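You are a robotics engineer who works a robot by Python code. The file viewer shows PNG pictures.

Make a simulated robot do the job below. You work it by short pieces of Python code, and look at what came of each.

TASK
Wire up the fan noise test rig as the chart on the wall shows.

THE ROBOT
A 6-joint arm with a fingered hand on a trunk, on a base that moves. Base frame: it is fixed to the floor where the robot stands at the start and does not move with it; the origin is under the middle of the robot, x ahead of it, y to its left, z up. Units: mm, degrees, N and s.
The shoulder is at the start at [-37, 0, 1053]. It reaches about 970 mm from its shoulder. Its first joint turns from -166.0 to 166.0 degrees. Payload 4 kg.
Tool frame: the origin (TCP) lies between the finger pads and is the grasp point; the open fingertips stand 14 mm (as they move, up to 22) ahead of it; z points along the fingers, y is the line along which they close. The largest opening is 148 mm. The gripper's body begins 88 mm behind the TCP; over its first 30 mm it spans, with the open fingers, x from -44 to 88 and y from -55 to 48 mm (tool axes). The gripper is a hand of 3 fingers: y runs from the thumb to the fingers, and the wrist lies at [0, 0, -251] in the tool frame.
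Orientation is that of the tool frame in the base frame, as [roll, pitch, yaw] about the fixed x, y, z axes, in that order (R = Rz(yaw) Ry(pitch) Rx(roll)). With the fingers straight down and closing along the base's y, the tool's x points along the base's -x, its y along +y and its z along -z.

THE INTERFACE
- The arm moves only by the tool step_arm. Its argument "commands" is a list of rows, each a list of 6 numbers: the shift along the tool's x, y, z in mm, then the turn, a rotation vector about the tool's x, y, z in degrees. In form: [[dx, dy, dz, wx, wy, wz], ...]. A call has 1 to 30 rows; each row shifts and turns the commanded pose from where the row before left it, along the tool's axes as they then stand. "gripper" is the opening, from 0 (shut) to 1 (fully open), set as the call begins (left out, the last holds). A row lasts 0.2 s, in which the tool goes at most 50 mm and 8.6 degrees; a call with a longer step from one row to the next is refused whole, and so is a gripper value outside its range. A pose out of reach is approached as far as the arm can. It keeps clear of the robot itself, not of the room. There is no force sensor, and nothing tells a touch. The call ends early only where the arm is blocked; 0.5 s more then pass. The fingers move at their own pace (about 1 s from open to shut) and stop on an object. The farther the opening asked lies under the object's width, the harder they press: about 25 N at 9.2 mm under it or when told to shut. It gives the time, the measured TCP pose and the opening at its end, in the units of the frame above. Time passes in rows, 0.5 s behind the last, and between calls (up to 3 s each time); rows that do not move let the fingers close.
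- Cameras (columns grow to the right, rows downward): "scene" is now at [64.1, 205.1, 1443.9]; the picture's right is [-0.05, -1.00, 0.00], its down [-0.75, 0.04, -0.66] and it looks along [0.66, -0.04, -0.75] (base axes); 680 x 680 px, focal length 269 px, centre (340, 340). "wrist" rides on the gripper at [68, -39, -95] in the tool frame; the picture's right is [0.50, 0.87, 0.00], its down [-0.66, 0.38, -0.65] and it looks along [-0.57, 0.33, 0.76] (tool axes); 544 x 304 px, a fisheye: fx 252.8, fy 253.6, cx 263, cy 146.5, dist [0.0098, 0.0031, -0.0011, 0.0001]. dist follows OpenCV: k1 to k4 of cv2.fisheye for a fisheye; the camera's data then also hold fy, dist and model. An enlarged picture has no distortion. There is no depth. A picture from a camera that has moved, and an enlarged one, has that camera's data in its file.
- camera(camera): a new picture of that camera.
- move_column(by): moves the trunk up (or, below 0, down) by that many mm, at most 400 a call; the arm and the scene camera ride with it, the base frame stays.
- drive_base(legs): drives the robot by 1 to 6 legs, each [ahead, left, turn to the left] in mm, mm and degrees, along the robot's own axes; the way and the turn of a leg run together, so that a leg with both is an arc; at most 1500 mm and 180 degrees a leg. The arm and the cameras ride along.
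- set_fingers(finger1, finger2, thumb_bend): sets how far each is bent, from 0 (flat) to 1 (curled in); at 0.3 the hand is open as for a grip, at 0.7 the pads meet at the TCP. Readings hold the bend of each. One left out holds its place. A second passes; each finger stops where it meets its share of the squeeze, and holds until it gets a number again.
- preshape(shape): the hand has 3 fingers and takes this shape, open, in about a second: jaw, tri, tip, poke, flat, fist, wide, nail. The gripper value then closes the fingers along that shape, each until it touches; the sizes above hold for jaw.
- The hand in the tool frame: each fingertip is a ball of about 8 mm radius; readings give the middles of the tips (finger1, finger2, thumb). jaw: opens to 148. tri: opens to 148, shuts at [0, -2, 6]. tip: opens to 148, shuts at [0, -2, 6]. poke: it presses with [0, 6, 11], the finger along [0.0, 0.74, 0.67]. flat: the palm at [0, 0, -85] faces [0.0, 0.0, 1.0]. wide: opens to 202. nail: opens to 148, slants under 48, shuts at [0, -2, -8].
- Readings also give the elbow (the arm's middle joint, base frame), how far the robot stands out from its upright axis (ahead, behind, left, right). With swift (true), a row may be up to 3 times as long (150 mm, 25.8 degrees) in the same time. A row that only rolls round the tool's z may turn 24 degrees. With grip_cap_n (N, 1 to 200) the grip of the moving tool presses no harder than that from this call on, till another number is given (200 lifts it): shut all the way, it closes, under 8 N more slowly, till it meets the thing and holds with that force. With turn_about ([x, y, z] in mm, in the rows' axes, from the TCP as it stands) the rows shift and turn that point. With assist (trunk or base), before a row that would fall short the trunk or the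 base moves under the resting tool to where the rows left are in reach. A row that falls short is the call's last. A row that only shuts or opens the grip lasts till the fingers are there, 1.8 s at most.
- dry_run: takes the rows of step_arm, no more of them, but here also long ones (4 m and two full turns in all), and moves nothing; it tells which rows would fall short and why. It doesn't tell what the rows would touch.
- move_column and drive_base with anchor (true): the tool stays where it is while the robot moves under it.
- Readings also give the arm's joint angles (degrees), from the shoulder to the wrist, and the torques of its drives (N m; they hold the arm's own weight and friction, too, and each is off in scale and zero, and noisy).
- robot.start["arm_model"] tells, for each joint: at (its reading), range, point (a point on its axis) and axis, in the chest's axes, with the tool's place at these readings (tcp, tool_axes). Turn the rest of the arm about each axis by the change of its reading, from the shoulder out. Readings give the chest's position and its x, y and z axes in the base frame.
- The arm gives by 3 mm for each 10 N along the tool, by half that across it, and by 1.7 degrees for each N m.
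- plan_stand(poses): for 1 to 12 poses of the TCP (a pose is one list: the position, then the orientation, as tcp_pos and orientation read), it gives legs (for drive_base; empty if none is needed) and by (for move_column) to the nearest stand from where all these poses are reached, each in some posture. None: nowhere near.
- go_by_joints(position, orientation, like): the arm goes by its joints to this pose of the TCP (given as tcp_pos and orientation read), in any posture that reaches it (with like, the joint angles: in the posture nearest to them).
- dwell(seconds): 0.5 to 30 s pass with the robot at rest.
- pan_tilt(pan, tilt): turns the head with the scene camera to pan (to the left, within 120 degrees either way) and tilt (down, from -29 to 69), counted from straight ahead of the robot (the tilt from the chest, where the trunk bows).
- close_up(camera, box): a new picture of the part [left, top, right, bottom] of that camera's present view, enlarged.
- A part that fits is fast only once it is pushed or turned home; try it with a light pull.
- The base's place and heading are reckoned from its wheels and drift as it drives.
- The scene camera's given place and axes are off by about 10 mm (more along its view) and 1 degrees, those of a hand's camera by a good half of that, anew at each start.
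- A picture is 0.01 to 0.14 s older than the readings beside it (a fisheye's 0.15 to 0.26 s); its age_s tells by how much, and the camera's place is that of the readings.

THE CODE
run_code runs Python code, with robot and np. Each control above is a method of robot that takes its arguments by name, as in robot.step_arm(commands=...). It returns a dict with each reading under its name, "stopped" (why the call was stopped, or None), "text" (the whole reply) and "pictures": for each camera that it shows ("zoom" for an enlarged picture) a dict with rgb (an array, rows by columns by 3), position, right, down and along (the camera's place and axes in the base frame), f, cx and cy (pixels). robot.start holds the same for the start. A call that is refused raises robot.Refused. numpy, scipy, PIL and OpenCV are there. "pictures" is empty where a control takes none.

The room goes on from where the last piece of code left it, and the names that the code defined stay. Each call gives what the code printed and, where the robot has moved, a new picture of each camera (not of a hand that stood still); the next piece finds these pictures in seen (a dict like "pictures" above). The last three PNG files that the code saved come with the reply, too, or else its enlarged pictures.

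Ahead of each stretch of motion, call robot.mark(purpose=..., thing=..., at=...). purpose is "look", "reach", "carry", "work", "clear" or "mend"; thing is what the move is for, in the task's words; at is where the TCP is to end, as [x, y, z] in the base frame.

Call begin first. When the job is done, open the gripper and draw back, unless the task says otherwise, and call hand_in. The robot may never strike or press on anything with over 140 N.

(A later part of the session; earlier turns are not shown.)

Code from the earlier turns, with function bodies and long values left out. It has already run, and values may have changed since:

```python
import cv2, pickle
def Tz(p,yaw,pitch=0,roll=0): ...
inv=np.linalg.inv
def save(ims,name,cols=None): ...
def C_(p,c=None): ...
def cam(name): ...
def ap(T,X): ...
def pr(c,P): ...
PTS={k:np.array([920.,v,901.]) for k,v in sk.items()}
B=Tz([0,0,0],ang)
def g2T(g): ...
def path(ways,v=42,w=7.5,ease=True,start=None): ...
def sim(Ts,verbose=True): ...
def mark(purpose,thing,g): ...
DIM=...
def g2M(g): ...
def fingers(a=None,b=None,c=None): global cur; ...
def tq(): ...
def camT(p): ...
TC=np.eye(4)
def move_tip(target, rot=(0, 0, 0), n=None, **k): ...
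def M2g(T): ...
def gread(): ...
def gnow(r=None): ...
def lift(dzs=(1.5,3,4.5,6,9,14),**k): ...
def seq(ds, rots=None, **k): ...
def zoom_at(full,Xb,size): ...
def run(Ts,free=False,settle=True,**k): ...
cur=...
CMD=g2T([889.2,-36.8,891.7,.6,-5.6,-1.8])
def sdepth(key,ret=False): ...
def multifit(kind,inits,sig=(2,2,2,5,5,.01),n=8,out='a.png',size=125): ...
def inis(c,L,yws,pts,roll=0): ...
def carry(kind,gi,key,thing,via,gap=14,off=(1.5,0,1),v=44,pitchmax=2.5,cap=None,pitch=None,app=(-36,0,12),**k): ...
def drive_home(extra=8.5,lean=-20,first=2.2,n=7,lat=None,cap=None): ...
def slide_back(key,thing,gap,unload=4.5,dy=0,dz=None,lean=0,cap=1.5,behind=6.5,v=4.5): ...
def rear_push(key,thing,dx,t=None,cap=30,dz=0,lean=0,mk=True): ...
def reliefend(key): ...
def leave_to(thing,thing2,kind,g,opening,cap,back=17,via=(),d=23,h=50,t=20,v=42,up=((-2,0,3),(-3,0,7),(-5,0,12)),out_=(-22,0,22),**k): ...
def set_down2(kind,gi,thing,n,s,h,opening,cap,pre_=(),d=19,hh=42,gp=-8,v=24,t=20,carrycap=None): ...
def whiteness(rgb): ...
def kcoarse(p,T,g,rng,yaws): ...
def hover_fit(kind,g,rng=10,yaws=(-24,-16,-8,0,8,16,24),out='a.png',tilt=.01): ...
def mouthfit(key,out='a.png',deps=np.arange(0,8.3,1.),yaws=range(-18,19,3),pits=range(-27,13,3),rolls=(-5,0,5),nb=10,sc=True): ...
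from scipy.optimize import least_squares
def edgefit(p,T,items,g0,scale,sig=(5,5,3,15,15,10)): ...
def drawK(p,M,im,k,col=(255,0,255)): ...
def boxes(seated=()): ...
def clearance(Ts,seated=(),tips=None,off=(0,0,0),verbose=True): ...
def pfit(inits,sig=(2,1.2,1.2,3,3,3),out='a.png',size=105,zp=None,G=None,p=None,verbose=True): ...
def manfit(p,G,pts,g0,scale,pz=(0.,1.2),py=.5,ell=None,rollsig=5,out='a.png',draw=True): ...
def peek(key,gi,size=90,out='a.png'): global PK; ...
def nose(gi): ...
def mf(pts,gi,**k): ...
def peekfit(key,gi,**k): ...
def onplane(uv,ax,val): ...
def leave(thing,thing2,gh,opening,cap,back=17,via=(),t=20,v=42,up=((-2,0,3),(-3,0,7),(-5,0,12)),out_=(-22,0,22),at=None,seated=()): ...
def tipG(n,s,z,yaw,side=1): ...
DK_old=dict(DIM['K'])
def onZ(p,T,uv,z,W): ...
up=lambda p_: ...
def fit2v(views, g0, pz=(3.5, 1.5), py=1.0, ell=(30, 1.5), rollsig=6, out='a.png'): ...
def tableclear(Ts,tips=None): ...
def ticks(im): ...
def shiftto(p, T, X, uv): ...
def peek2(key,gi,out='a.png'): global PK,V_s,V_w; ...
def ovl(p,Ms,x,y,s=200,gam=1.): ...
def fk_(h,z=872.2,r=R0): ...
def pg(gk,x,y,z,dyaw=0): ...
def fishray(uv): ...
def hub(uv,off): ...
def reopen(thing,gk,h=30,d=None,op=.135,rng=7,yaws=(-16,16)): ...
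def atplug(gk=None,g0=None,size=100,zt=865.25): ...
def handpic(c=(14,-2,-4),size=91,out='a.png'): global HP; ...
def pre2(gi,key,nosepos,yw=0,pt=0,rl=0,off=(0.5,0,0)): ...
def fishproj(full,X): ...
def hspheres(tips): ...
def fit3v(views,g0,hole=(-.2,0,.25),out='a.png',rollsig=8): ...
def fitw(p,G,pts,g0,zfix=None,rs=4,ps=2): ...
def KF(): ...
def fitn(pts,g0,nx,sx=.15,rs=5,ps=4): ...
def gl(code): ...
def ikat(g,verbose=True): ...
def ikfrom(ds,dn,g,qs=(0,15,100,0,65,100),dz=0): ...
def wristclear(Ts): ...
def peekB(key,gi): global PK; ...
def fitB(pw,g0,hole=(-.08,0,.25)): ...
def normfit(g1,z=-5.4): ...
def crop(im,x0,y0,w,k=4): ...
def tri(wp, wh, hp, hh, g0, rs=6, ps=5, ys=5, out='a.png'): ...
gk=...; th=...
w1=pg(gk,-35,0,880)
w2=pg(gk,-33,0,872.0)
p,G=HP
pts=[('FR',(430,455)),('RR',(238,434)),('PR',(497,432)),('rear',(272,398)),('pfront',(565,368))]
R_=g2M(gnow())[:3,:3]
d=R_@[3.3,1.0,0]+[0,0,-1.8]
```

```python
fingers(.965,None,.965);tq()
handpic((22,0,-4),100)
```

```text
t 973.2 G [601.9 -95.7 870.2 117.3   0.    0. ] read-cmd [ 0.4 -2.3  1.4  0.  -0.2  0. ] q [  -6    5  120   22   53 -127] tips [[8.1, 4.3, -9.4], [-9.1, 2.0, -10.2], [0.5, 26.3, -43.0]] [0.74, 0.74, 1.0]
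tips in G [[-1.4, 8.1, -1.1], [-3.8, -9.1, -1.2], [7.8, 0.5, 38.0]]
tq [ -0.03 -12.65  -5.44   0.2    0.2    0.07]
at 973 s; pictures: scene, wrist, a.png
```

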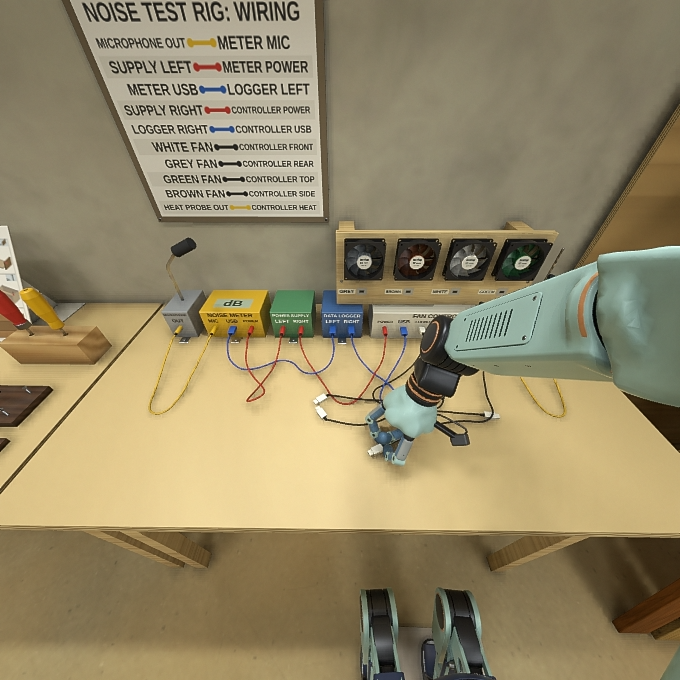

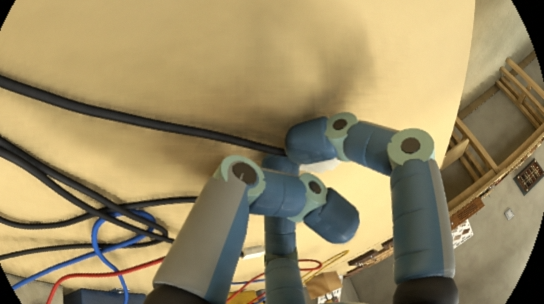

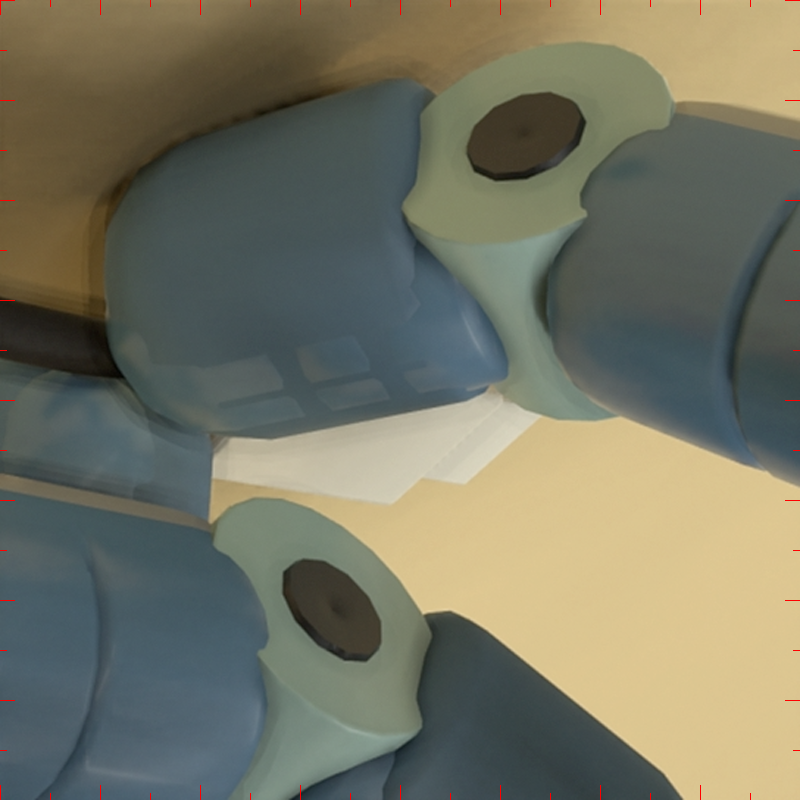

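```python
key='brown';DIM['K']=DK_old
gi=np.array([25.5,2.3,-.5,0,-2,-2.]);gp=pre2(gi,key,[-9,0,0])
mark('carry',th,gp)
lift((1.5,4,9,16,26),grip_cap_n=20)
handpic((22,0,-4),100)
for nx in(-9,0,8.1,12):
  for pt in(4,0,-4,-8,-12):
    g=pre2(gi,key,[nx,0,0]);g[4]=pt
    print(nx,pt,end=' ');clearance([g2T(g)]);wristclear([g2T(g)])
```

```text
t 974.7 G [601.9 -95.7 896.2 117.3   0.    0. ] read-cmd [ 1.6  0.7  0.8  0.  -0.2  0. ] q [  -6    3  119   21   56 -124] tips [[8.2, 2.5, -8.5], [-9.1, 2.0, -10.2], [-0.2, 28.2, -42.0]] [0.74, 0.75, 1.0]
tq [ -0.32 -12.23  -5.75   0.34   0.27   0.03]
[[-2.8, 8.2, -2.6], [-3.8, -9.1, -1.2], [9.9, -0.2, 37.7]]
-9 4 {'board': (20.8, 0, 9), 'fan_grey': (18.0, 0, 9), 'fan_brown': (-3.4, 0, 9), 'fan_white': (11.4, 0, 24)}
wrist {'board': (25.4, 0, 0), 'fan_brown': (0.4, 0, 0), 'fan_white': (37.1, 0, 0)}
-9 0 {'board': (23.5, 0, 44), 'fan_grey': (18.9, 0, 9), 'fan_brown': (-0.7, 0, 9), 'fan_white': (12.3, 0, 24)}
wrist {'board': (30.7, 0, 0), 'fan_brown': (5.7, 0, 0)}
-9 -4 {'fan_grey': (20.1, 0, 9), 'fan_brown': (2.2, 0, 9), 'fan_white': (13.7, 0, 24)}
wrist {'board': (35.9, 0, 0), 'fan_brown': (10.9, 0, 0)}
-9 -8 {'fan_grey': (21.5, 0, 9), 'fan_brown': (5.2, 0, 9), 'fan_white': (15.3, 0, 24)}
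wrist {'fan_brown': (15.8, 0, 0)}
-9 -12 {'fan_grey': (23.2, 0, 9), 'fan_brown': (8.3, 0, 9), 'fan_white': (17.1, 0, 24)}
wrist {'fan_brown': (20.6, 0, 0)}
0 4 {'board': (11.8, 0, 9), 'fan_grey': (17.0, 0, 9), 'fan_brown': (-10.1, 0, 10), 'fan_white': (9.9, 0, 24)}
wrist {'board': (16.4, 0, 0), 'fan_brown': (-8.6, 0, 0), 'fan_white': (32.5, 0, 0)}
0 0 {'board': (14.5, 0, 44), 'fan_grey': (17.0, 0, 9), 'fan_brown': (-8.6, 0, 9), 'fan_white': (9.8, 0, 24)}
wrist {'board': (21.7, 0, 0), 'fan_brown': (-3.3, 0, 0), 'fan_white': (35.1, 0, 0)}
0 -4 {'board': (17.0, 0, 44), 'fan_grey': (17.3, 0, 9), 'fan_brown': (-6.5, 0, 9), 'fan_white': (10.1, 0, 24)}
wrist {'board': (26.9, 0, 0), 'fan_brown': (1.9, 0, 0), 'fan_white': (37.9, 0, 0)}
0 -8 {'board': (19.5, 0, 44), 'fan_grey': (18.0, 0, 9), 'fan_brown': (-3.6, 0, 9), 'fan_white': (10.9, 0, 24)}
wrist {'board': (31.8, 0, 0), 'fan_brown': (6.8, 0, 0)}
0 -12 {'board': (21.6, 0, 20), 'fan_grey': (19.0, 0, 9), 'fan_brown': (-0.6, 0, 9), 'fan_white': (12.0, 0, 24)}
wrist {'board': (36.6, 0, 0), 'fan_brown': (11.6, 0, 0)}
8.1 4 {'board': (3.7, 0, 9), 'fan_grey': (17.0, 0, 9), 'fan_brown': (-12.0, 0, 10), 'fan_white': (9.9, 0, 24)}
wrist {'board': (8.3, 0, 0), 'fan_grey': (38.2, 0, 0), 'fan_brown': (-16.7, 0, 0), 'fan_white': (28.9, 0, 0)}
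8.1 0 {'board': (6.4, 0, 44), 'fan_grey': (16.9, 0, 9), 'fan_brown': (-12.0, 0, 10), 'fan_white': (9.7, 0, 24)}
wrist {'board': (13.6, 0, 0), 'fan_brown': (-11.4, 0, 0), 'fan_white': (31.2, 0, 0)}
8.1 -4 {'board': (8.9, 0, 44), 'fan_grey': (16.9, 0, 9), 'fan_brown': (-11.2, 0, 10), 'fan_white': (9.6, 0, 24)}
wrist {'board': (18.8, 0, 0), 'fan_brown': (-6.2, 0, 0), 'fan_white': (33.6, 0, 0)}
8.1 -8 {'board': (11.4, 0, 44), 'fan_grey': (16.9, 0, 9), 'fan_brown': (-9.7, 0, 9), 'fan_white': (9.5, 0, 24)}
wrist {'board': (23.7, 0, 0), 'fan_brown': (-1.3, 0, 0), 'fan_white': (36.2, 0, 0)}
8.1 -12 {'board': (13.5, 0, 20), 'fan_grey': (17.0, 0, 9), 'fan_brown': (-8.2, 0, 9), 'fan_white': (9.7, 0, 24)}
wrist {'board': (28.5, 0, 0), 'fan_brown': (3.5, 0, 0), 'fan_white': (38.8, 0, 0)}
12 4 {'board': (-0.2, 0, 9), 'fan_grey': (17.0, 0, 9), 'fan_brown': (-12.0, 0, 10), 'fan_white': (9.9, 0, 24)}
wrist {'board': (4.4, 0, 0), 'fan_grey': (37.0, 0, 0), 'fan_brown': (-20.6, 0, 0), 'fan_white': (27.5, 0, 0)}
12 0 {'board': (2.5, 0, 44), 'fan_grey': (16.9, 0, 9), 'fan_brown': (-12.0, 0, 10), 'fan_white': (9.7, 0, 24)}
wrist {'board': (9.7, 0, 0), 'fan_grey': (38.7, 0, 0), 'fan_brown': (-15.3, 0, 0), 'fan_white': (29.5, 0, 0)}
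12 -4 {'board': (5.0, 0, 44), 'fan_grey': (16.9, 0, 9), 'fan_brown': (-12.0, 0, 10), 'fan_white': (9.6, 0, 24)}
wrist {'board': (14.9, 0, 0), 'fan_brown': (-10.1, 0, 0), 'fan_white': (31.7, 0, 0)}
12 -8 {'board': (7.5, 0, 44), 'fan_grey': (16.9, 0, 9), 'fan_brown': (-11.5, 0, 10), 'fan_white': (9.5, 0, 24)}
wrist {'board': (19.8, 0, 0), 'fan_brown': (-5.2, 0, 0), 'fan_white': (34.1, 0, 0)}
12 -12 {'board': (9.6, 0, 20), 'fan_grey': (16.9, 0, 9), 'fan_brown': (-9.7, 0, 9), 'fan_white': (9.5, 0, 24)}
wrist {'board': (24.6, 0, 0), 'fan_brown': (-0.4, 0, 0), 'fan_white': (36.6, 0, 0)}
at 975 s; pictures: scene, wrist, a.png
```

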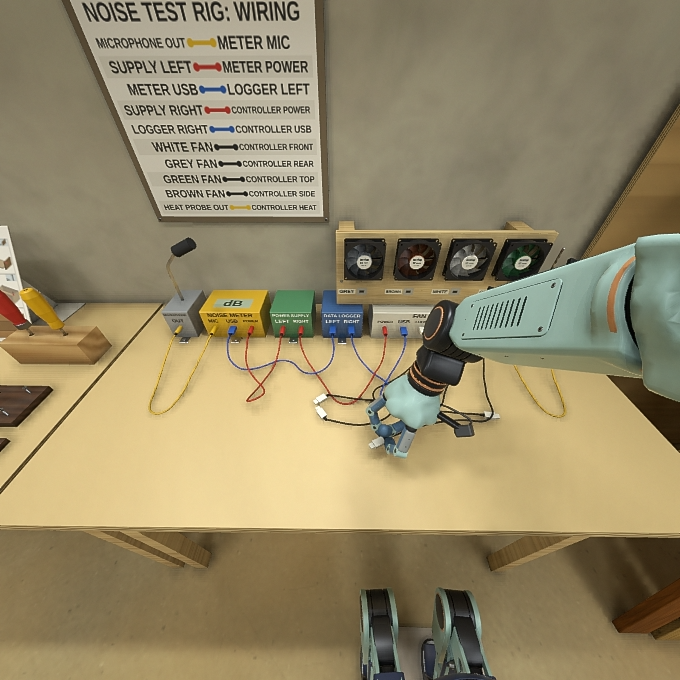

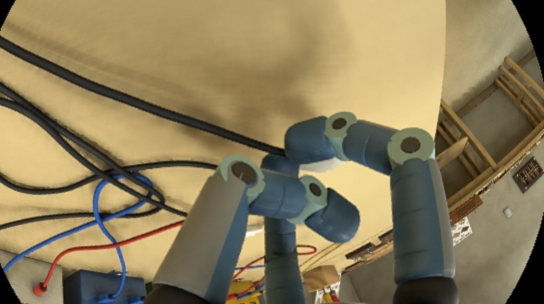

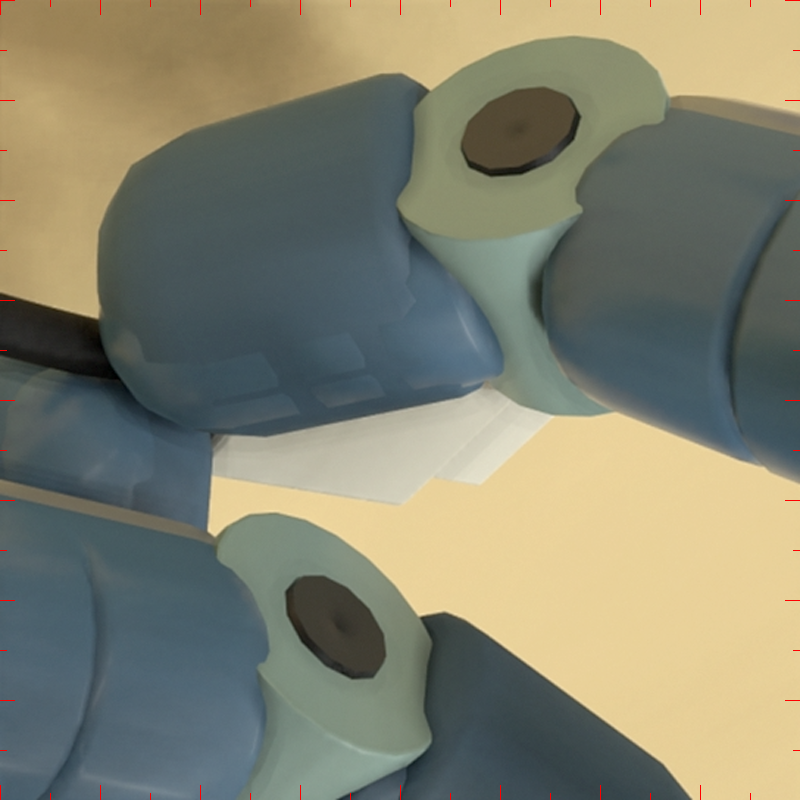

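```python
p,G=HP
pts=[('FR',(403,505)),('PR',(483,485)),('right',(215,475)),('pfront',(548,420)),('pright',(440,479))]
g1=fitw(p,G,pts,np.array([26,2,-1.3,0,0,0.]),zfix=-.3,rs=3,ps=3)
gi=np.array([25.8,2.2,0.2,0,-4,-1.])
for th_ in(8,10,12,14):
    for nx in(-12,0,1.5):
        g=pre2(gi,key,[nx,0,0],pt=-th_);print(th_,nx,g.round(1),end=' ');clearance([g2T(g)]);wristclear([g2T(g)])
gp=pre2(gi,key,[-12,0,-2],pt=-12)
ways=[[640,-100,950,95],[730,-130,985,50,-3],[830,-170,990,10,-7],gp]
Ts=path(ways,v=36,w=7.5);sim(Ts);clearance(Ts);wristclear(Ts)
g=pre2(gi,key,[14,0,0]);g[4]=-32;ikat(g);clearance([g2T(g)]);wristclear([g2T(g)])
fs=cam('scene');save([up(zoom_at(fs,ap(B,PTS[key]+[-5,0,25]),60))],'a.png')
```

```text
[23.9  3.  -0.3 -0.7 -2.3 -3. ] cost 2.3 [[-26.8, 4.9, -1.0], [-27.6, -12.5, -0.4]]
8 -12 [ 908.5 -184.1  990.8    0.1   -4.     1. ] {'fan_grey': (21.6, 0, 9), 'fan_brown': (6.8, 0, 9), 'fan_white': (17.1, 0, 24)}
wrist {'board': (39.0, 0, 0), 'fan_brown': (14.0, 0, 0)}
8 0 [ 920.5 -184.1  990.8    0.1   -4.     1. ] {'board': (17.1, 0, 44), 'fan_grey': (17.4, 0, 9), 'fan_brown': (-2.8, 0, 10), 'fan_white': (12.1, 0, 24)}
wrist {'board': (27.0, 0, 0), 'fan_brown': (2.0, 0, 0), 'fan_white': (39.2, 0, 0)}
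8 1.5 [ 922.  -184.1  990.8    0.1   -4.     1. ] {'board': (15.6, 0, 44), 'fan_grey': (17.2, 0, 9), 'fan_brown': (-4.3, 0, 10), 'fan_white': (11.9, 0, 24)}
wrist {'board': (25.5, 0, 0), 'fan_brown': (0.5, 0, 0), 'fan_white': (38.4, 0, 0)}
10 -12 [ 908.6 -184.1  989.7    0.1   -6.     1. ] {'fan_grey': (22.6, 0, 9), 'fan_brown': (8.5, 0, 9), 'fan_white': (18.3, 0, 24)}
wrist {'fan_brown': (16.4, 0, 0)}
10 0 [ 920.6 -184.1  989.7    0.1   -6.     1. ] {'board': (18.3, 0, 44), 'fan_grey': (18.0, 0, 9), 'fan_brown': (-1.1, 0, 9), 'fan_white': (12.9, 0, 24)}
wrist {'board': (29.4, 0, 0), 'fan_brown': (4.4, 0, 0)}
10 1.5 [ 922.1 -184.1  989.7    0.1   -6.     1. ] {'board': (16.8, 0, 44), 'fan_grey': (17.7, 0, 9), 'fan_brown': (-2.5, 0, 10), 'fan_white': (12.5, 0, 24)}
wrist {'board': (27.9, 0, 0), 'fan_brown': (2.9, 0, 0), 'fan_white': (39.7, 0, 0)}
12 -12 [ 908.8 -184.1  988.5    0.1   -8.     1. ] {'fan_grey': (23.6, 0, 9), 'fan_brown': (10.2, 0, 9), 'fan_white': (19.5, 0, 24)}
wrist {'fan_brown': (18.7, 0, 0)}
12 0 [ 920.8 -184.1  988.5    0.1   -8.     1. ] {'board': (19.3, 0, 44), 'fan_grey': (18.6, 0, 9), 'fan_brown': (0.6, 0, 9), 'fan_white': (13.7, 0, 24)}
wrist {'board': (31.7, 0, 0), 'fan_brown': (6.7, 0, 0)}
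12 1.5 [ 922.3 -184.1  988.5    0.1   -8.     1. ] {'board': (17.8, 0, 44), 'fan_grey': (18.3, 0, 9), 'fan_brown': (-0.6, 0, 10), 'fan_white': (13.3, 0, 24)}
wrist {'board': (30.2, 0, 0), 'fan_brown': (5.2, 0, 0)}
14 -12 [ 909.  -184.1  987.3    0.1  -10.     1. ] {'fan_grey': (24.7, 0, 9), 'fan_brown': (11.8, 0, 9), 'fan_white': (20.7, 0, 24)}
wrist {'fan_brown': (20.9, 0, 0)}
14 0 [ 921.  -184.1  987.3    0.1  -10.     1. ] {'ctrl': (24.7, 0, 0), 'board': (20.4, 0, 44), 'fan_grey': (19.4, 0, 9), 'fan_brown': (2.4, 0, 9), 'fan_white': (14.7, 0, 24)}
wrist {'board': (33.9, 0, 0), 'fan_brown': (8.9, 0, 0)}
14 1.5 [ 922.5 -184.1  987.3    0.1  -10.     1. ] {'ctrl': (24.6, 0, 0), 'board': (18.9, 0, 44), 'fan_grey': (19.0, 0, 9), 'fan_brown': (1.3, 0, 10), 'fan_white': (14.2, 0, 24)}
wrist {'board': (32.4, 0, 0), 'fan_brown': (7.4, 0, 0)}
sim ok True n 18 end [-3. 17. 81. -2. 41.  4.  0.] min [  -7.   -2.   81.   -2.   37. -124.    0.] max [ -2.  17. 119.  24.  58.   4.   0.] min|J6| 37.0 maxstep [ 1.  5.  7.  5.  3. 11.]
{'fan_grey': (24.2, 18, 9), 'fan_brown': (11.1, 18, 9), 'fan_white': (20.3, 18, 24)}
wrist {'fan_brown': (18.7, 18, 0)}
[ 934. -184.  996.    0.  -32.    1.] True [ -4.  13.  98. -23.   5.  24.   0.]
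{'board': (12.2, 0, 1), 'fan_grey': (19.0, 0, 9), 'fan_brown': (1.5, 0, 9), 'fan_white': (13.5, 0, 24)}
wrist {'fan_brown': (17.6, 0, 0)}
at 975 s; pictures: a.png
```

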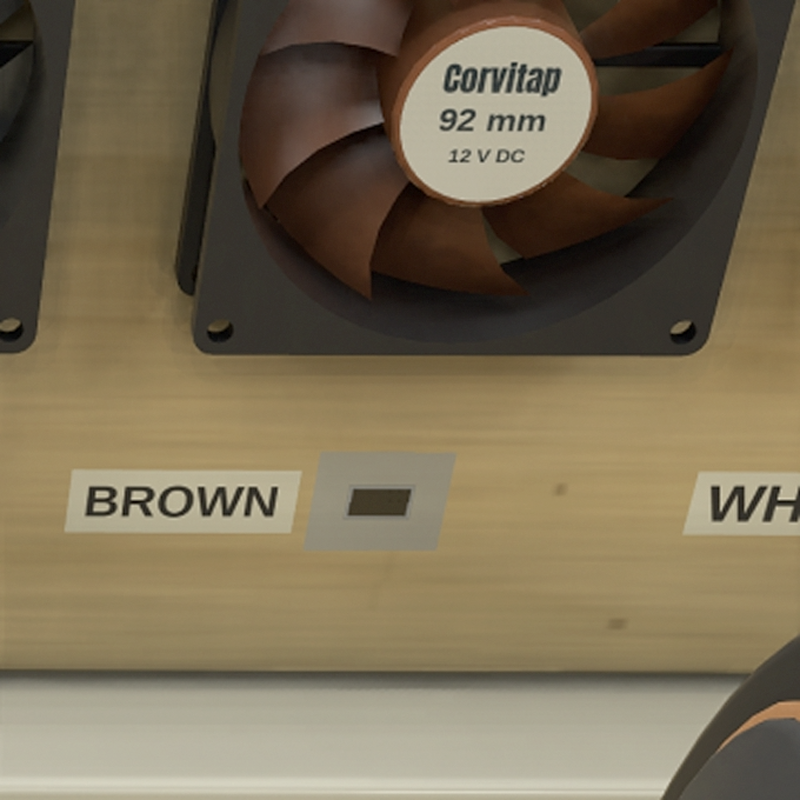

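```python
fs0=fs;q0b=zoom_at(fs,ap(B,PTS[key]+[-8,2,0]),16)
mark('carry',th,gp);run(Ts,free=True);tq()
peek2(key,gi)
save(ticks(up(q0b)),'c.png')
```

```text
t 978.8 G [ 908.9 -184.   986.8    0.1   -8.     1. ] read-cmd [ 0.2  0.1  0.9 -0.   0.2 -0.1] q [-3 17 81 -2 42  4] tips [[8.2, 2.5, -8.5], [-9.1, 2.0, -10.2], [-0.2, 28.2, -42.0]] [0.75, 0.75, 1.0]
tq [ -0.55 -18.92  -7.74  -0.05  -0.53   0.1 ]
nose [-11.17  -0.45  -0.96] ypr [  0.1 -11.7  -0.1] G [-44.6  -2.7  -6.3] tips [[-47.1, 5.5, -9.1], [-48.2, -11.8, -8.1]]
at 979 s; pictures: scene, wrist, a.png, b.png, c.png
```

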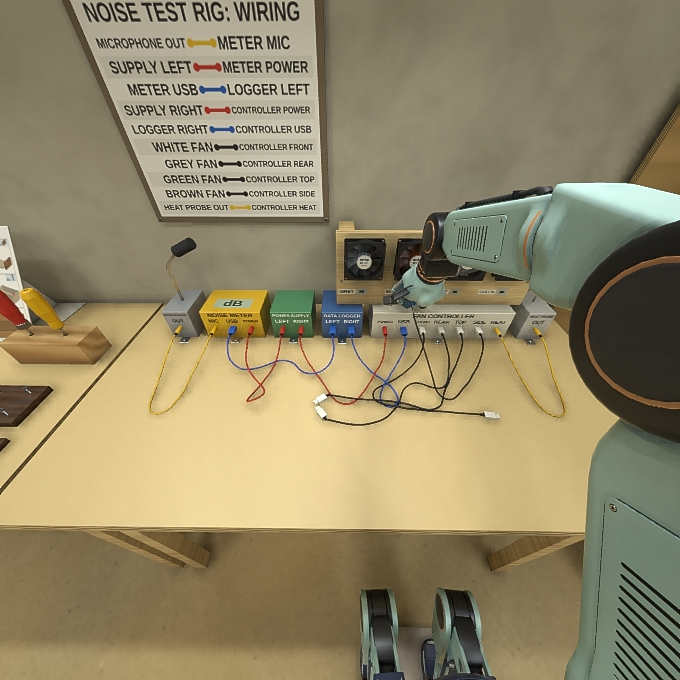

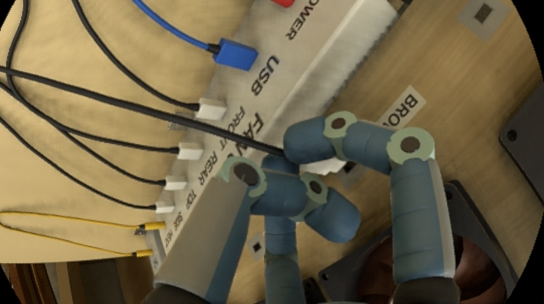

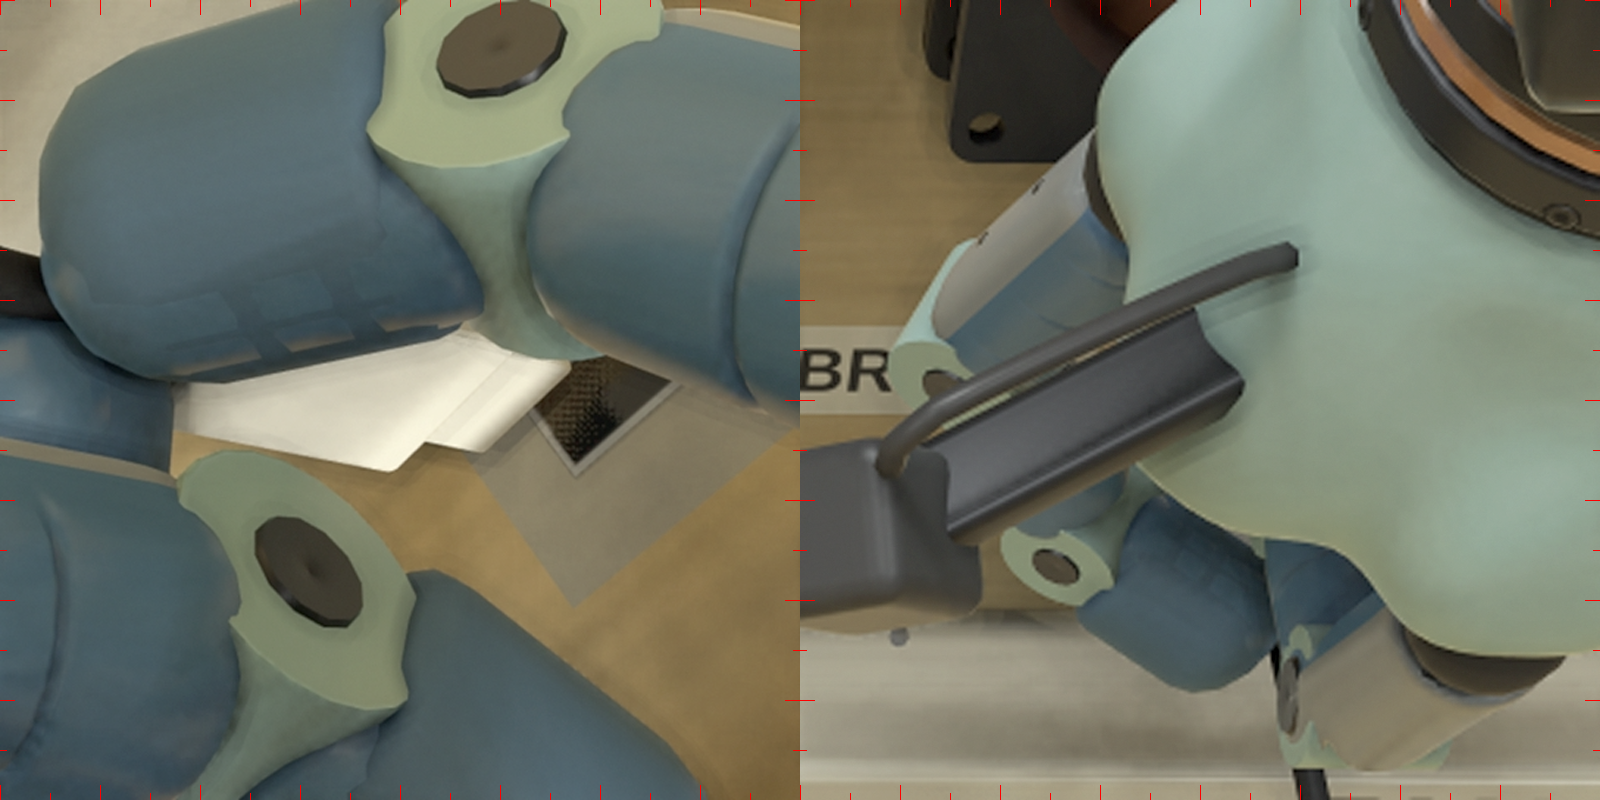

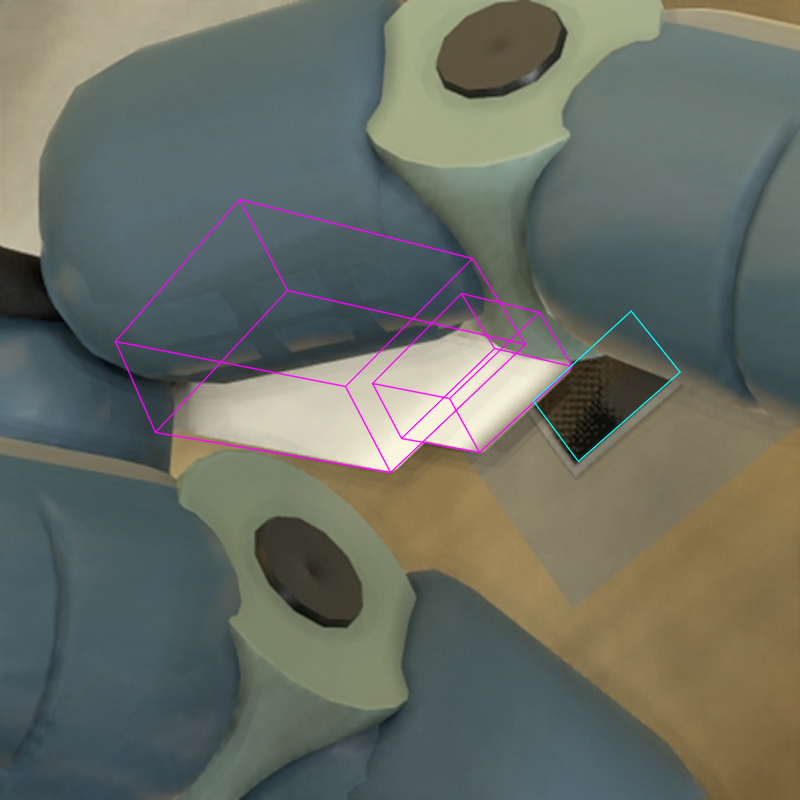

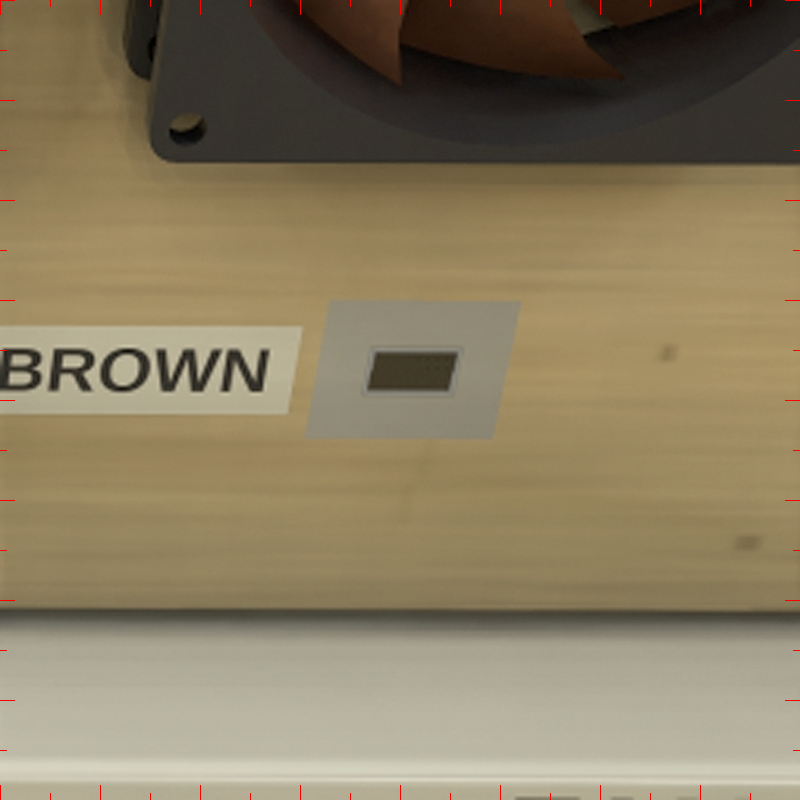

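```python
def fitr(pts,g0,rel=(-2.4,1.75,-1.8),sd=(1.2,.5,.5),hole=None,rs=5,ps=5,nx=None,out='b.png'):
    # wrist view alone; the relief's point x=-29 is held near its place in the pinch
    p,G=PK['p'],PK['G'];c=C_(p);k=800/p['rgb'].shape[0];Fk=KF();Lp=DIM['K']['Lp']
    def f(g):
        r=[];M=G@g2M(g)
        for nm,uv in pts:
            a,b=Fk[nm];uv=np.array(uv,float);A=pr(c,ap(M,a))*k
            if b is None:r+=list((A-uv)/1.5)
            else:d=pr(c,ap(M,b))*k-A;r.append((d[0]*(uv-A)[1]-d[1]*(uv-A)[0])/np.linalg.norm(d))
        r+=[(g[5]-g0[5])/rs,(g[4]-g0[4])/ps]+list((ap(g2M(g),[-29,0,0])-rel)/sd)
        tip=ap(PK['GB']@g2M(g),[Lp,0,0])-PTS[PK['key']]
        if nx is not None:r.append((tip[0]-nx)/.15)
        if hole is not None:
            M=PK['GB']@g2M(g);o=M[:3,3]-PTS[PK['key']];a=M[:3,0];e=o-a*o[0]/a[0];r+=[(e[1]-hole[0])/hole[2],(e[2]-hole[1])/hole[2]]
        return np.array(r)
    s=least_squares(f,g0);g=s.x;print(g.round(1),'sd',np.sqrt(np.diag(inv(s.jac.T@s.jac))).round(1),'res',s.fun.round(1),'relief',ap(g2M(g),[-29,0,0]).round(1));nose(g)
    if out:save(drawK(p,G@g2M(g),up(p),k),out)
    return g
save([crop(up(PK['p']),370,300,200),crop(up(PK['p']),500,300,200)],'a.png')
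```

```text
at 979 s; pictures: a.png
```

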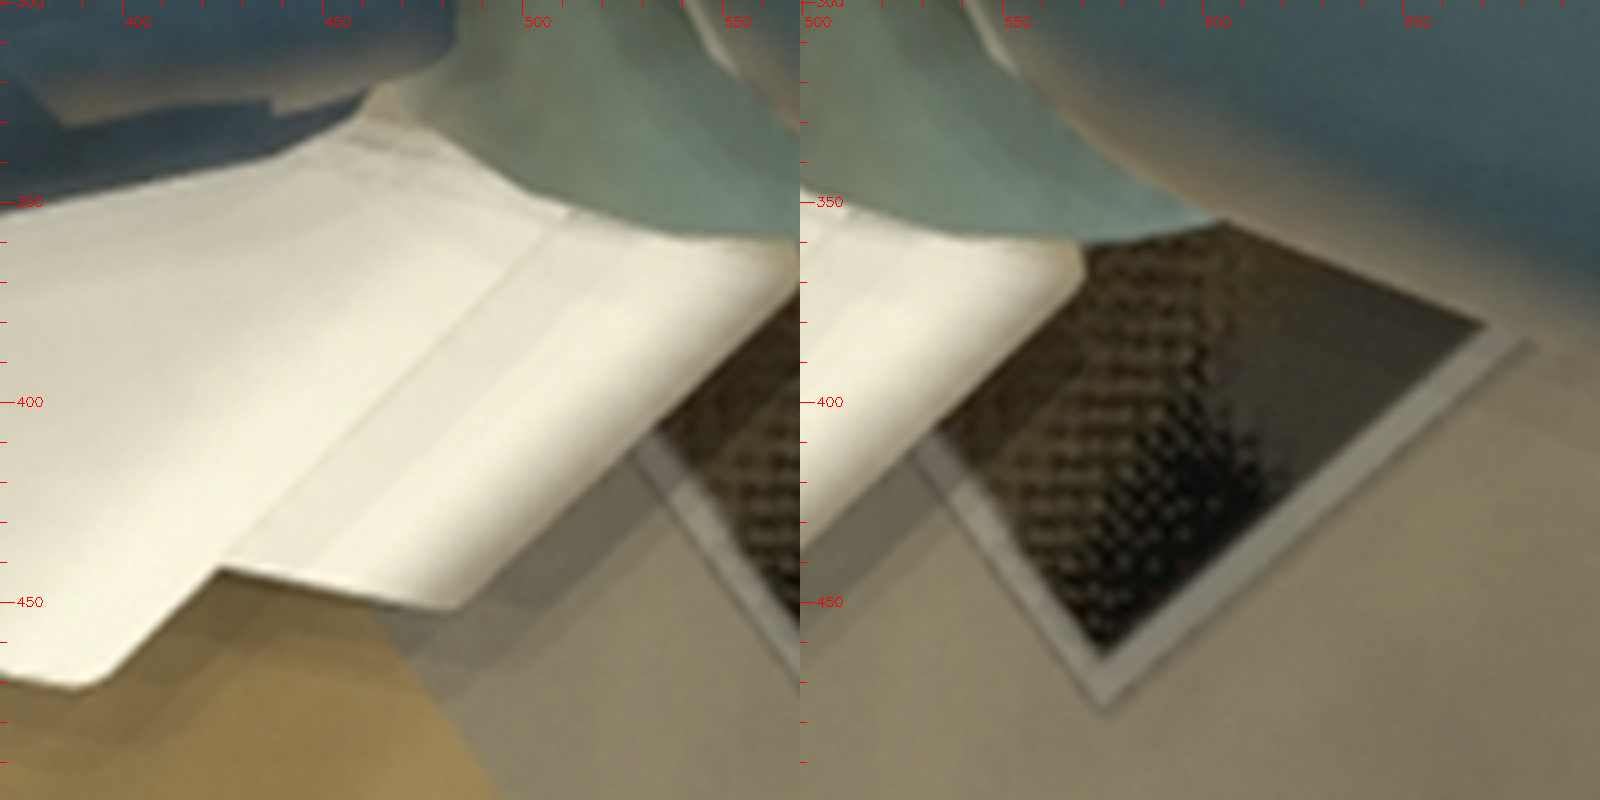

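```python
wp=[('PR',(482,453)),('PL',(572.5,368)),('FR',(392,472.5)),('pright',(424,441)),('right',(175,431)),('front',(405,460))]
g1=fitr(wp,gi)
print(onplane((575,464),0,0),onplane((671,380),0,0))
full=PK['full'];T=B@inv(PK['E'])@Tz(PTS[key],0)
p=zoom_at(full,ap(T,[-25,35,45]),200);im=up(p);c=C_(p);k=800/p['rgb'].shape[0]
for P in([[-25,46,48],[-25,-46,48]],[[-25,46,48],[-25,46,140]],[[-25,46,48],[0,46,48]]):
    u=pr(c,ap(T,np.array(P,float)))*k;cv2.line(im,tuple(u[0].astype(int)),tuple(u[1].astype(int)),(255,0,255),1)
S=hspheres(cur['fingertips']);Tt=camT(full)@inv(TC)
for j in(4,9,10,11):
    X=ap(Tt,S[j,:3]);u=pr(c,X)*k;r=S[j,3]/np.linalg.norm(X-c['position'])*c['f']*k;cv2.circle(im,tuple(u.astype(int)),int(r),(0,255,255),1)
save(im,'a.png')
```

```text
[26.6  1.8 -0.1 -0.3 -4.2 -1.3] sd [0.6 0.3 0.3 0.6 0.6 0.7] res [-0.7  0.2  0.9 -0.5  0.8 -1.4 -1.3 -0.3  0.6 -0.1 -0.   0.1  0.5 -1. ] relief [-2.3  2.  -2.3]
nose [-10.3   -0.86  -1.15] ypr [ -0.3 -12.   -0.4] G [-44.6  -2.7  -6.3] tips [[-47.1, 5.5, -9.1], [-48.2, -11.8, -8.1]]
[ 0.   -5.69  2.93] [0.   4.44 2.94]
at 979 s; pictures: b.png, a.png
```

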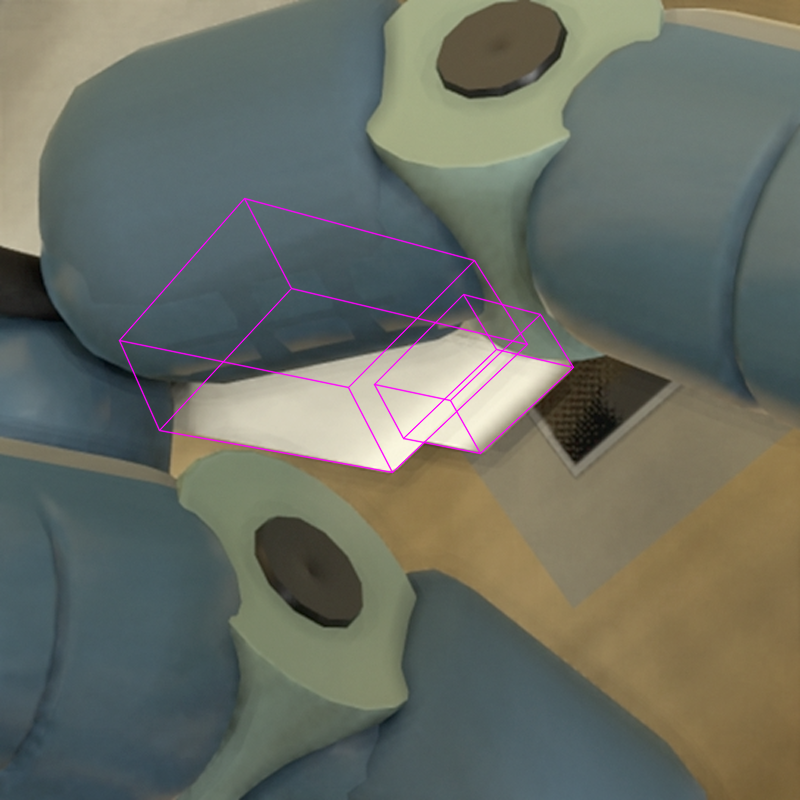

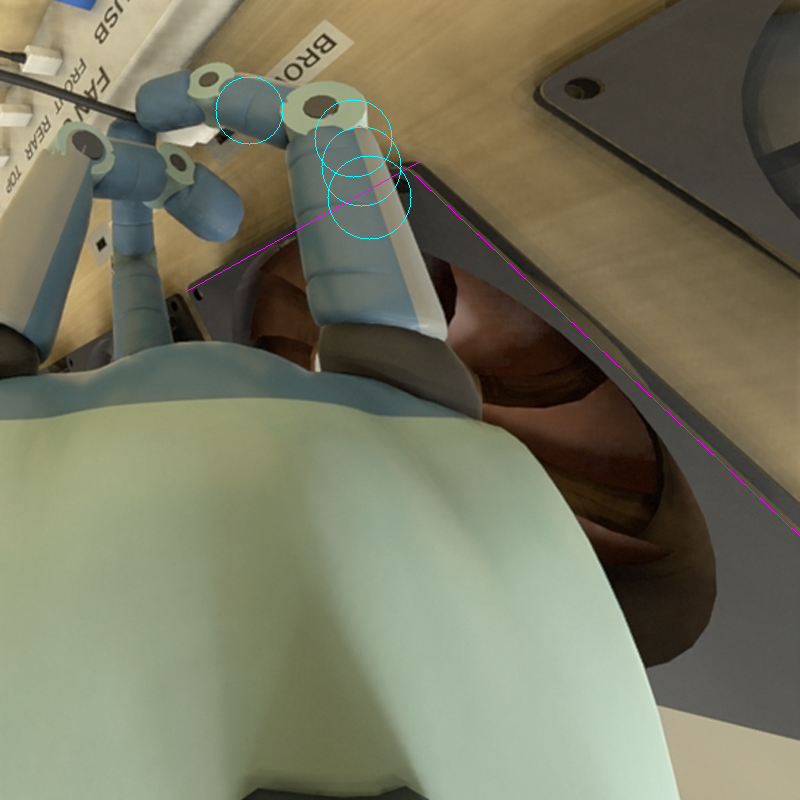

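```python
gi=g1
mark('work',th,gnow()+[26,0,8,0,-22,0])
move_tip([-1.6,0.0,0.0],rot=(0.3,-2,0.3),n=2,grip_cap_n=24);tq()
peek2(key,gi)
save([crop(up(PK['p']),370,300,200),crop(up(PK['p']),450,300,200)],'b.png')
clearance([CMD]);
```

```text
move [ 8.91  0.71 -0.05]
t 979.7 G [ 917.8 -183.3  986.8    0.3  -10.     1.3] read-cmd [ 0.6 -0.2  0.4  0.1  0.2  0.2] q [-3 18 81 -1 39  3] tips [[9.0, 2.1, -10.2], [-9.1, 2.0, -10.2], [0.7, 27.9, -39.2]] [0.75, 0.75, 1.0]
tq [  0.08 -19.49  -7.87   0.07  -0.55   0.04]
nose [-0.98 -0.65  0.28] ypr [ -0.2 -13.9   0.1] G [-35.1  -2.6  -6. ] tips [[-38.7, 6.4, -7.6], [-38.6, -11.7, -8.1]]
{'board': (23.6, 0, 44), 'fan_grey': (20.0, 0, 9), 'fan_brown': (5.2, 0, 9), 'fan_white': (16.6, 0, 24)}
at 980 s; pictures: scene, wrist, a.png, b.png
```

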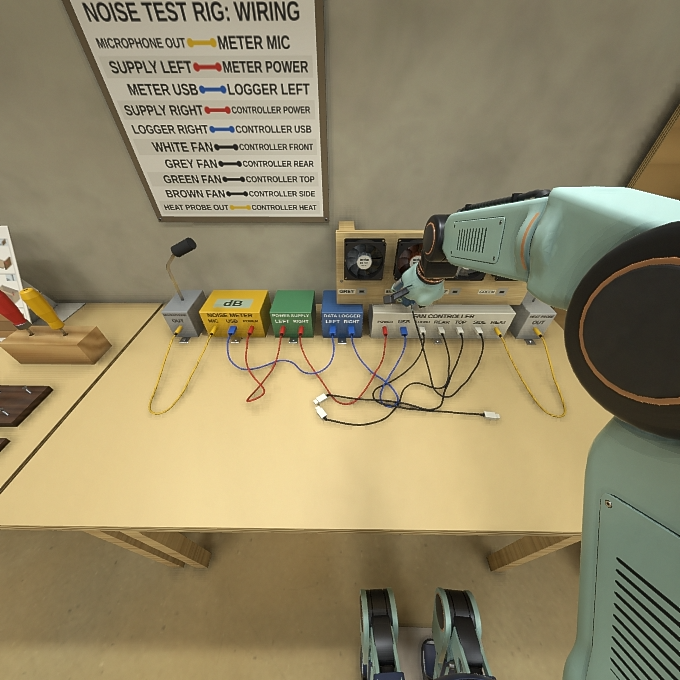

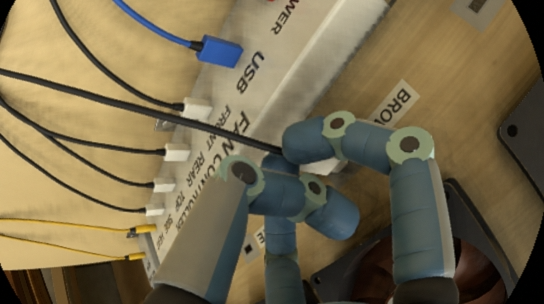

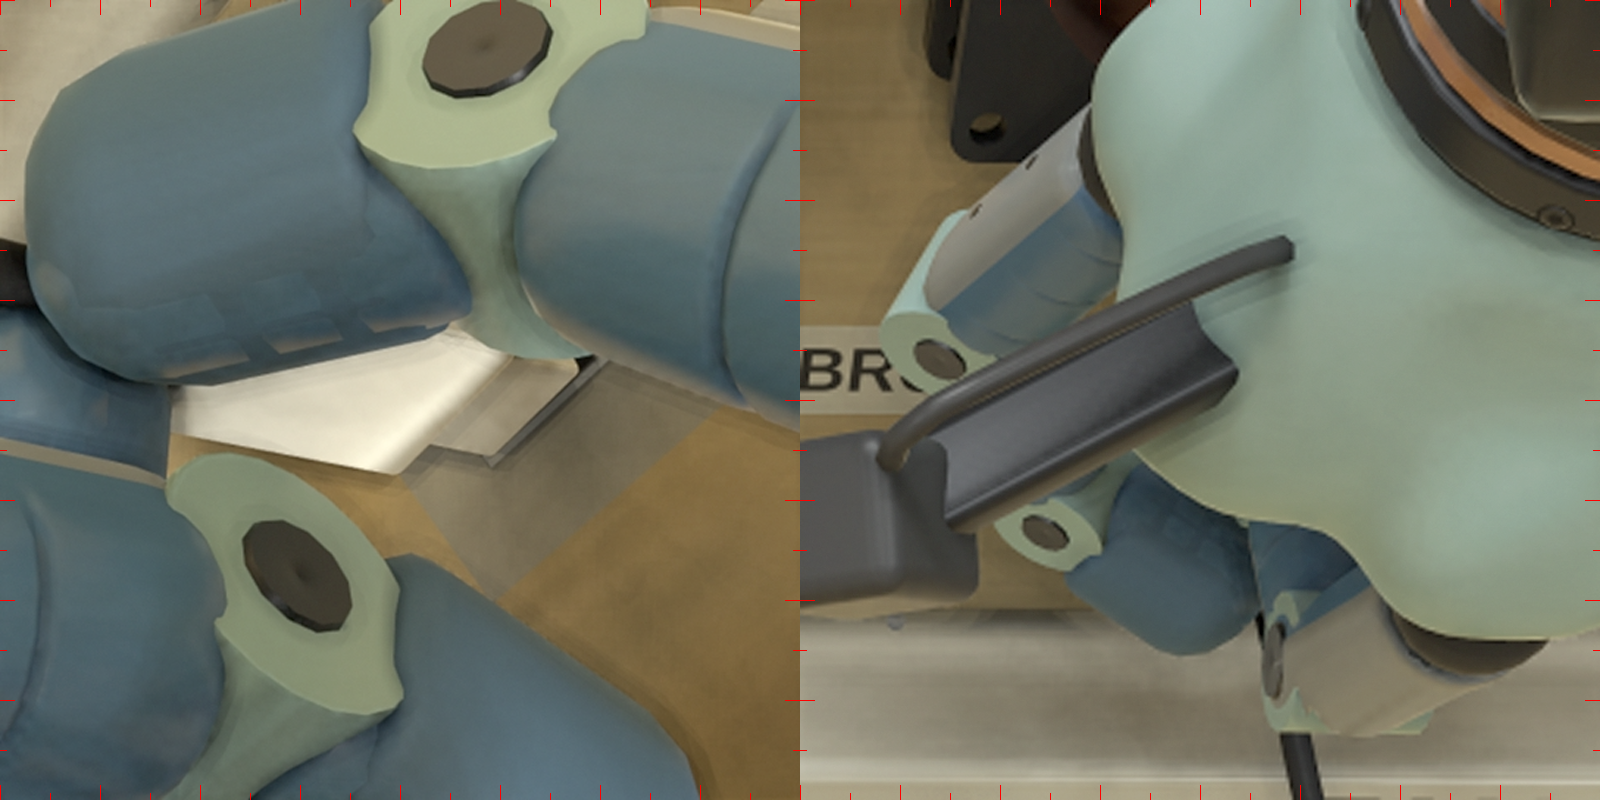

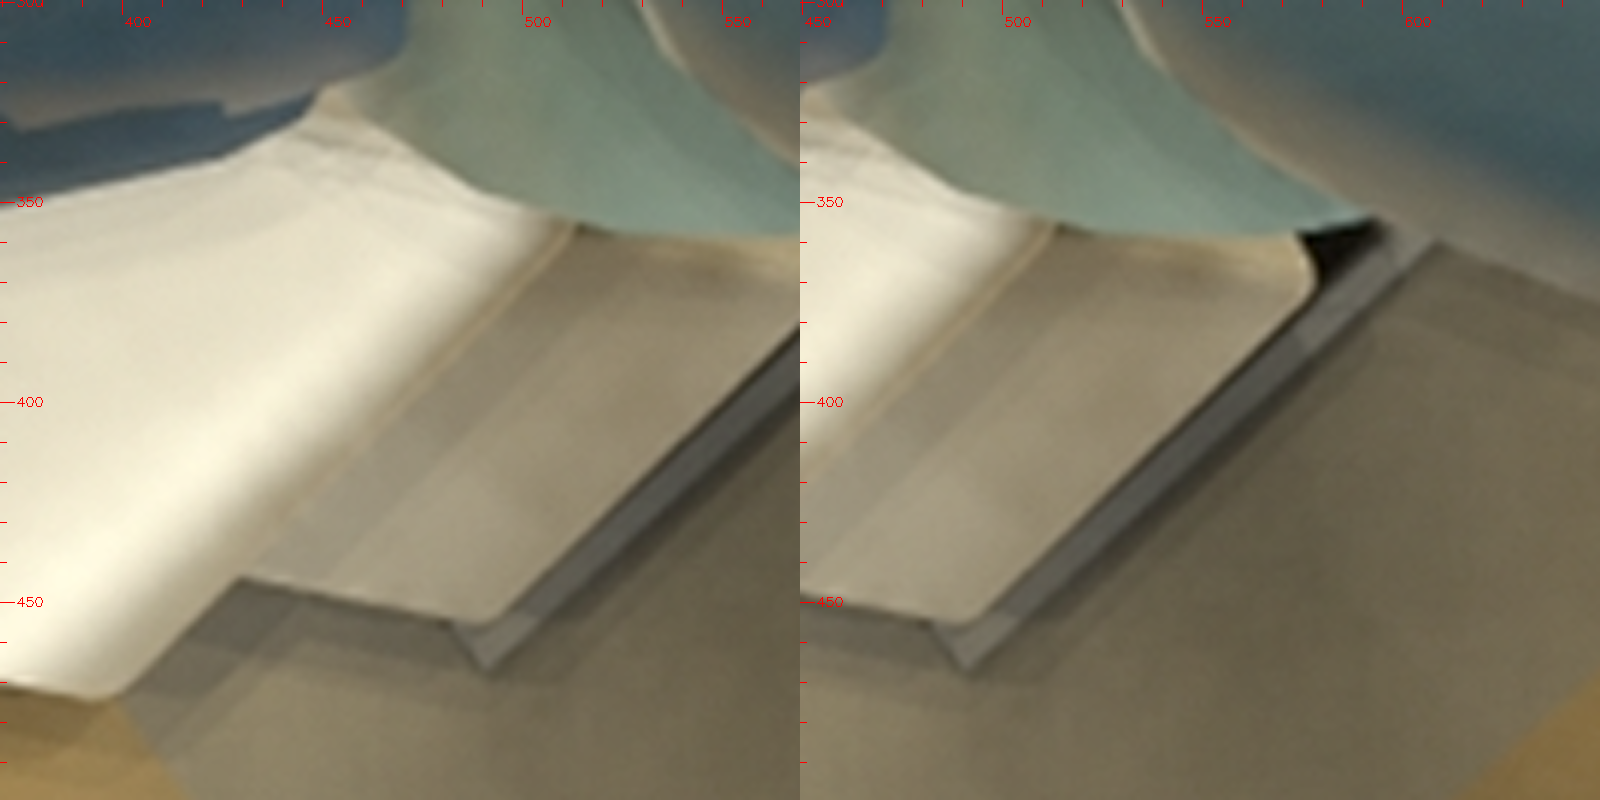

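```python
wp=[('PR',(492,456.5)),('PL',(580,370)),('FR',(397,475.5)),('pright',(430,443.5)),('right',(172,433)),('front',(410,463))]
g1=fitr(wp,gi,rel=(-1.8,1.75,-1.8))
print(onplane((492,456.5),0,0),onplane((491,467),0,0),onplane((596,356),0,0))
```

```text
[26.2  2.5  0.7  1.5 -5.9 -1.4] sd [0.6 0.3 0.3 0.6 0.6 0.7] res [-1.2 -0.   1.1 -0.5  1.2 -1.5 -1.6 -0.3  0.5 -0.  -0.3 -0.7  0.1 -1. ] relief [-2.7  1.8 -2.3]
nose [-1.65  0.29  1.23] ypr [  1.7 -15.6  -0.3] G [-35.1  -2.6  -6. ] tips [[-38.7, 6.4, -7.6], [-38.6, -11.7, -8.1]]
[ 0.   -5.66  3.04] [ 0.   -6.24  3.56] [0.   5.53 2.81]
at 980 s; pictures: b.png
```

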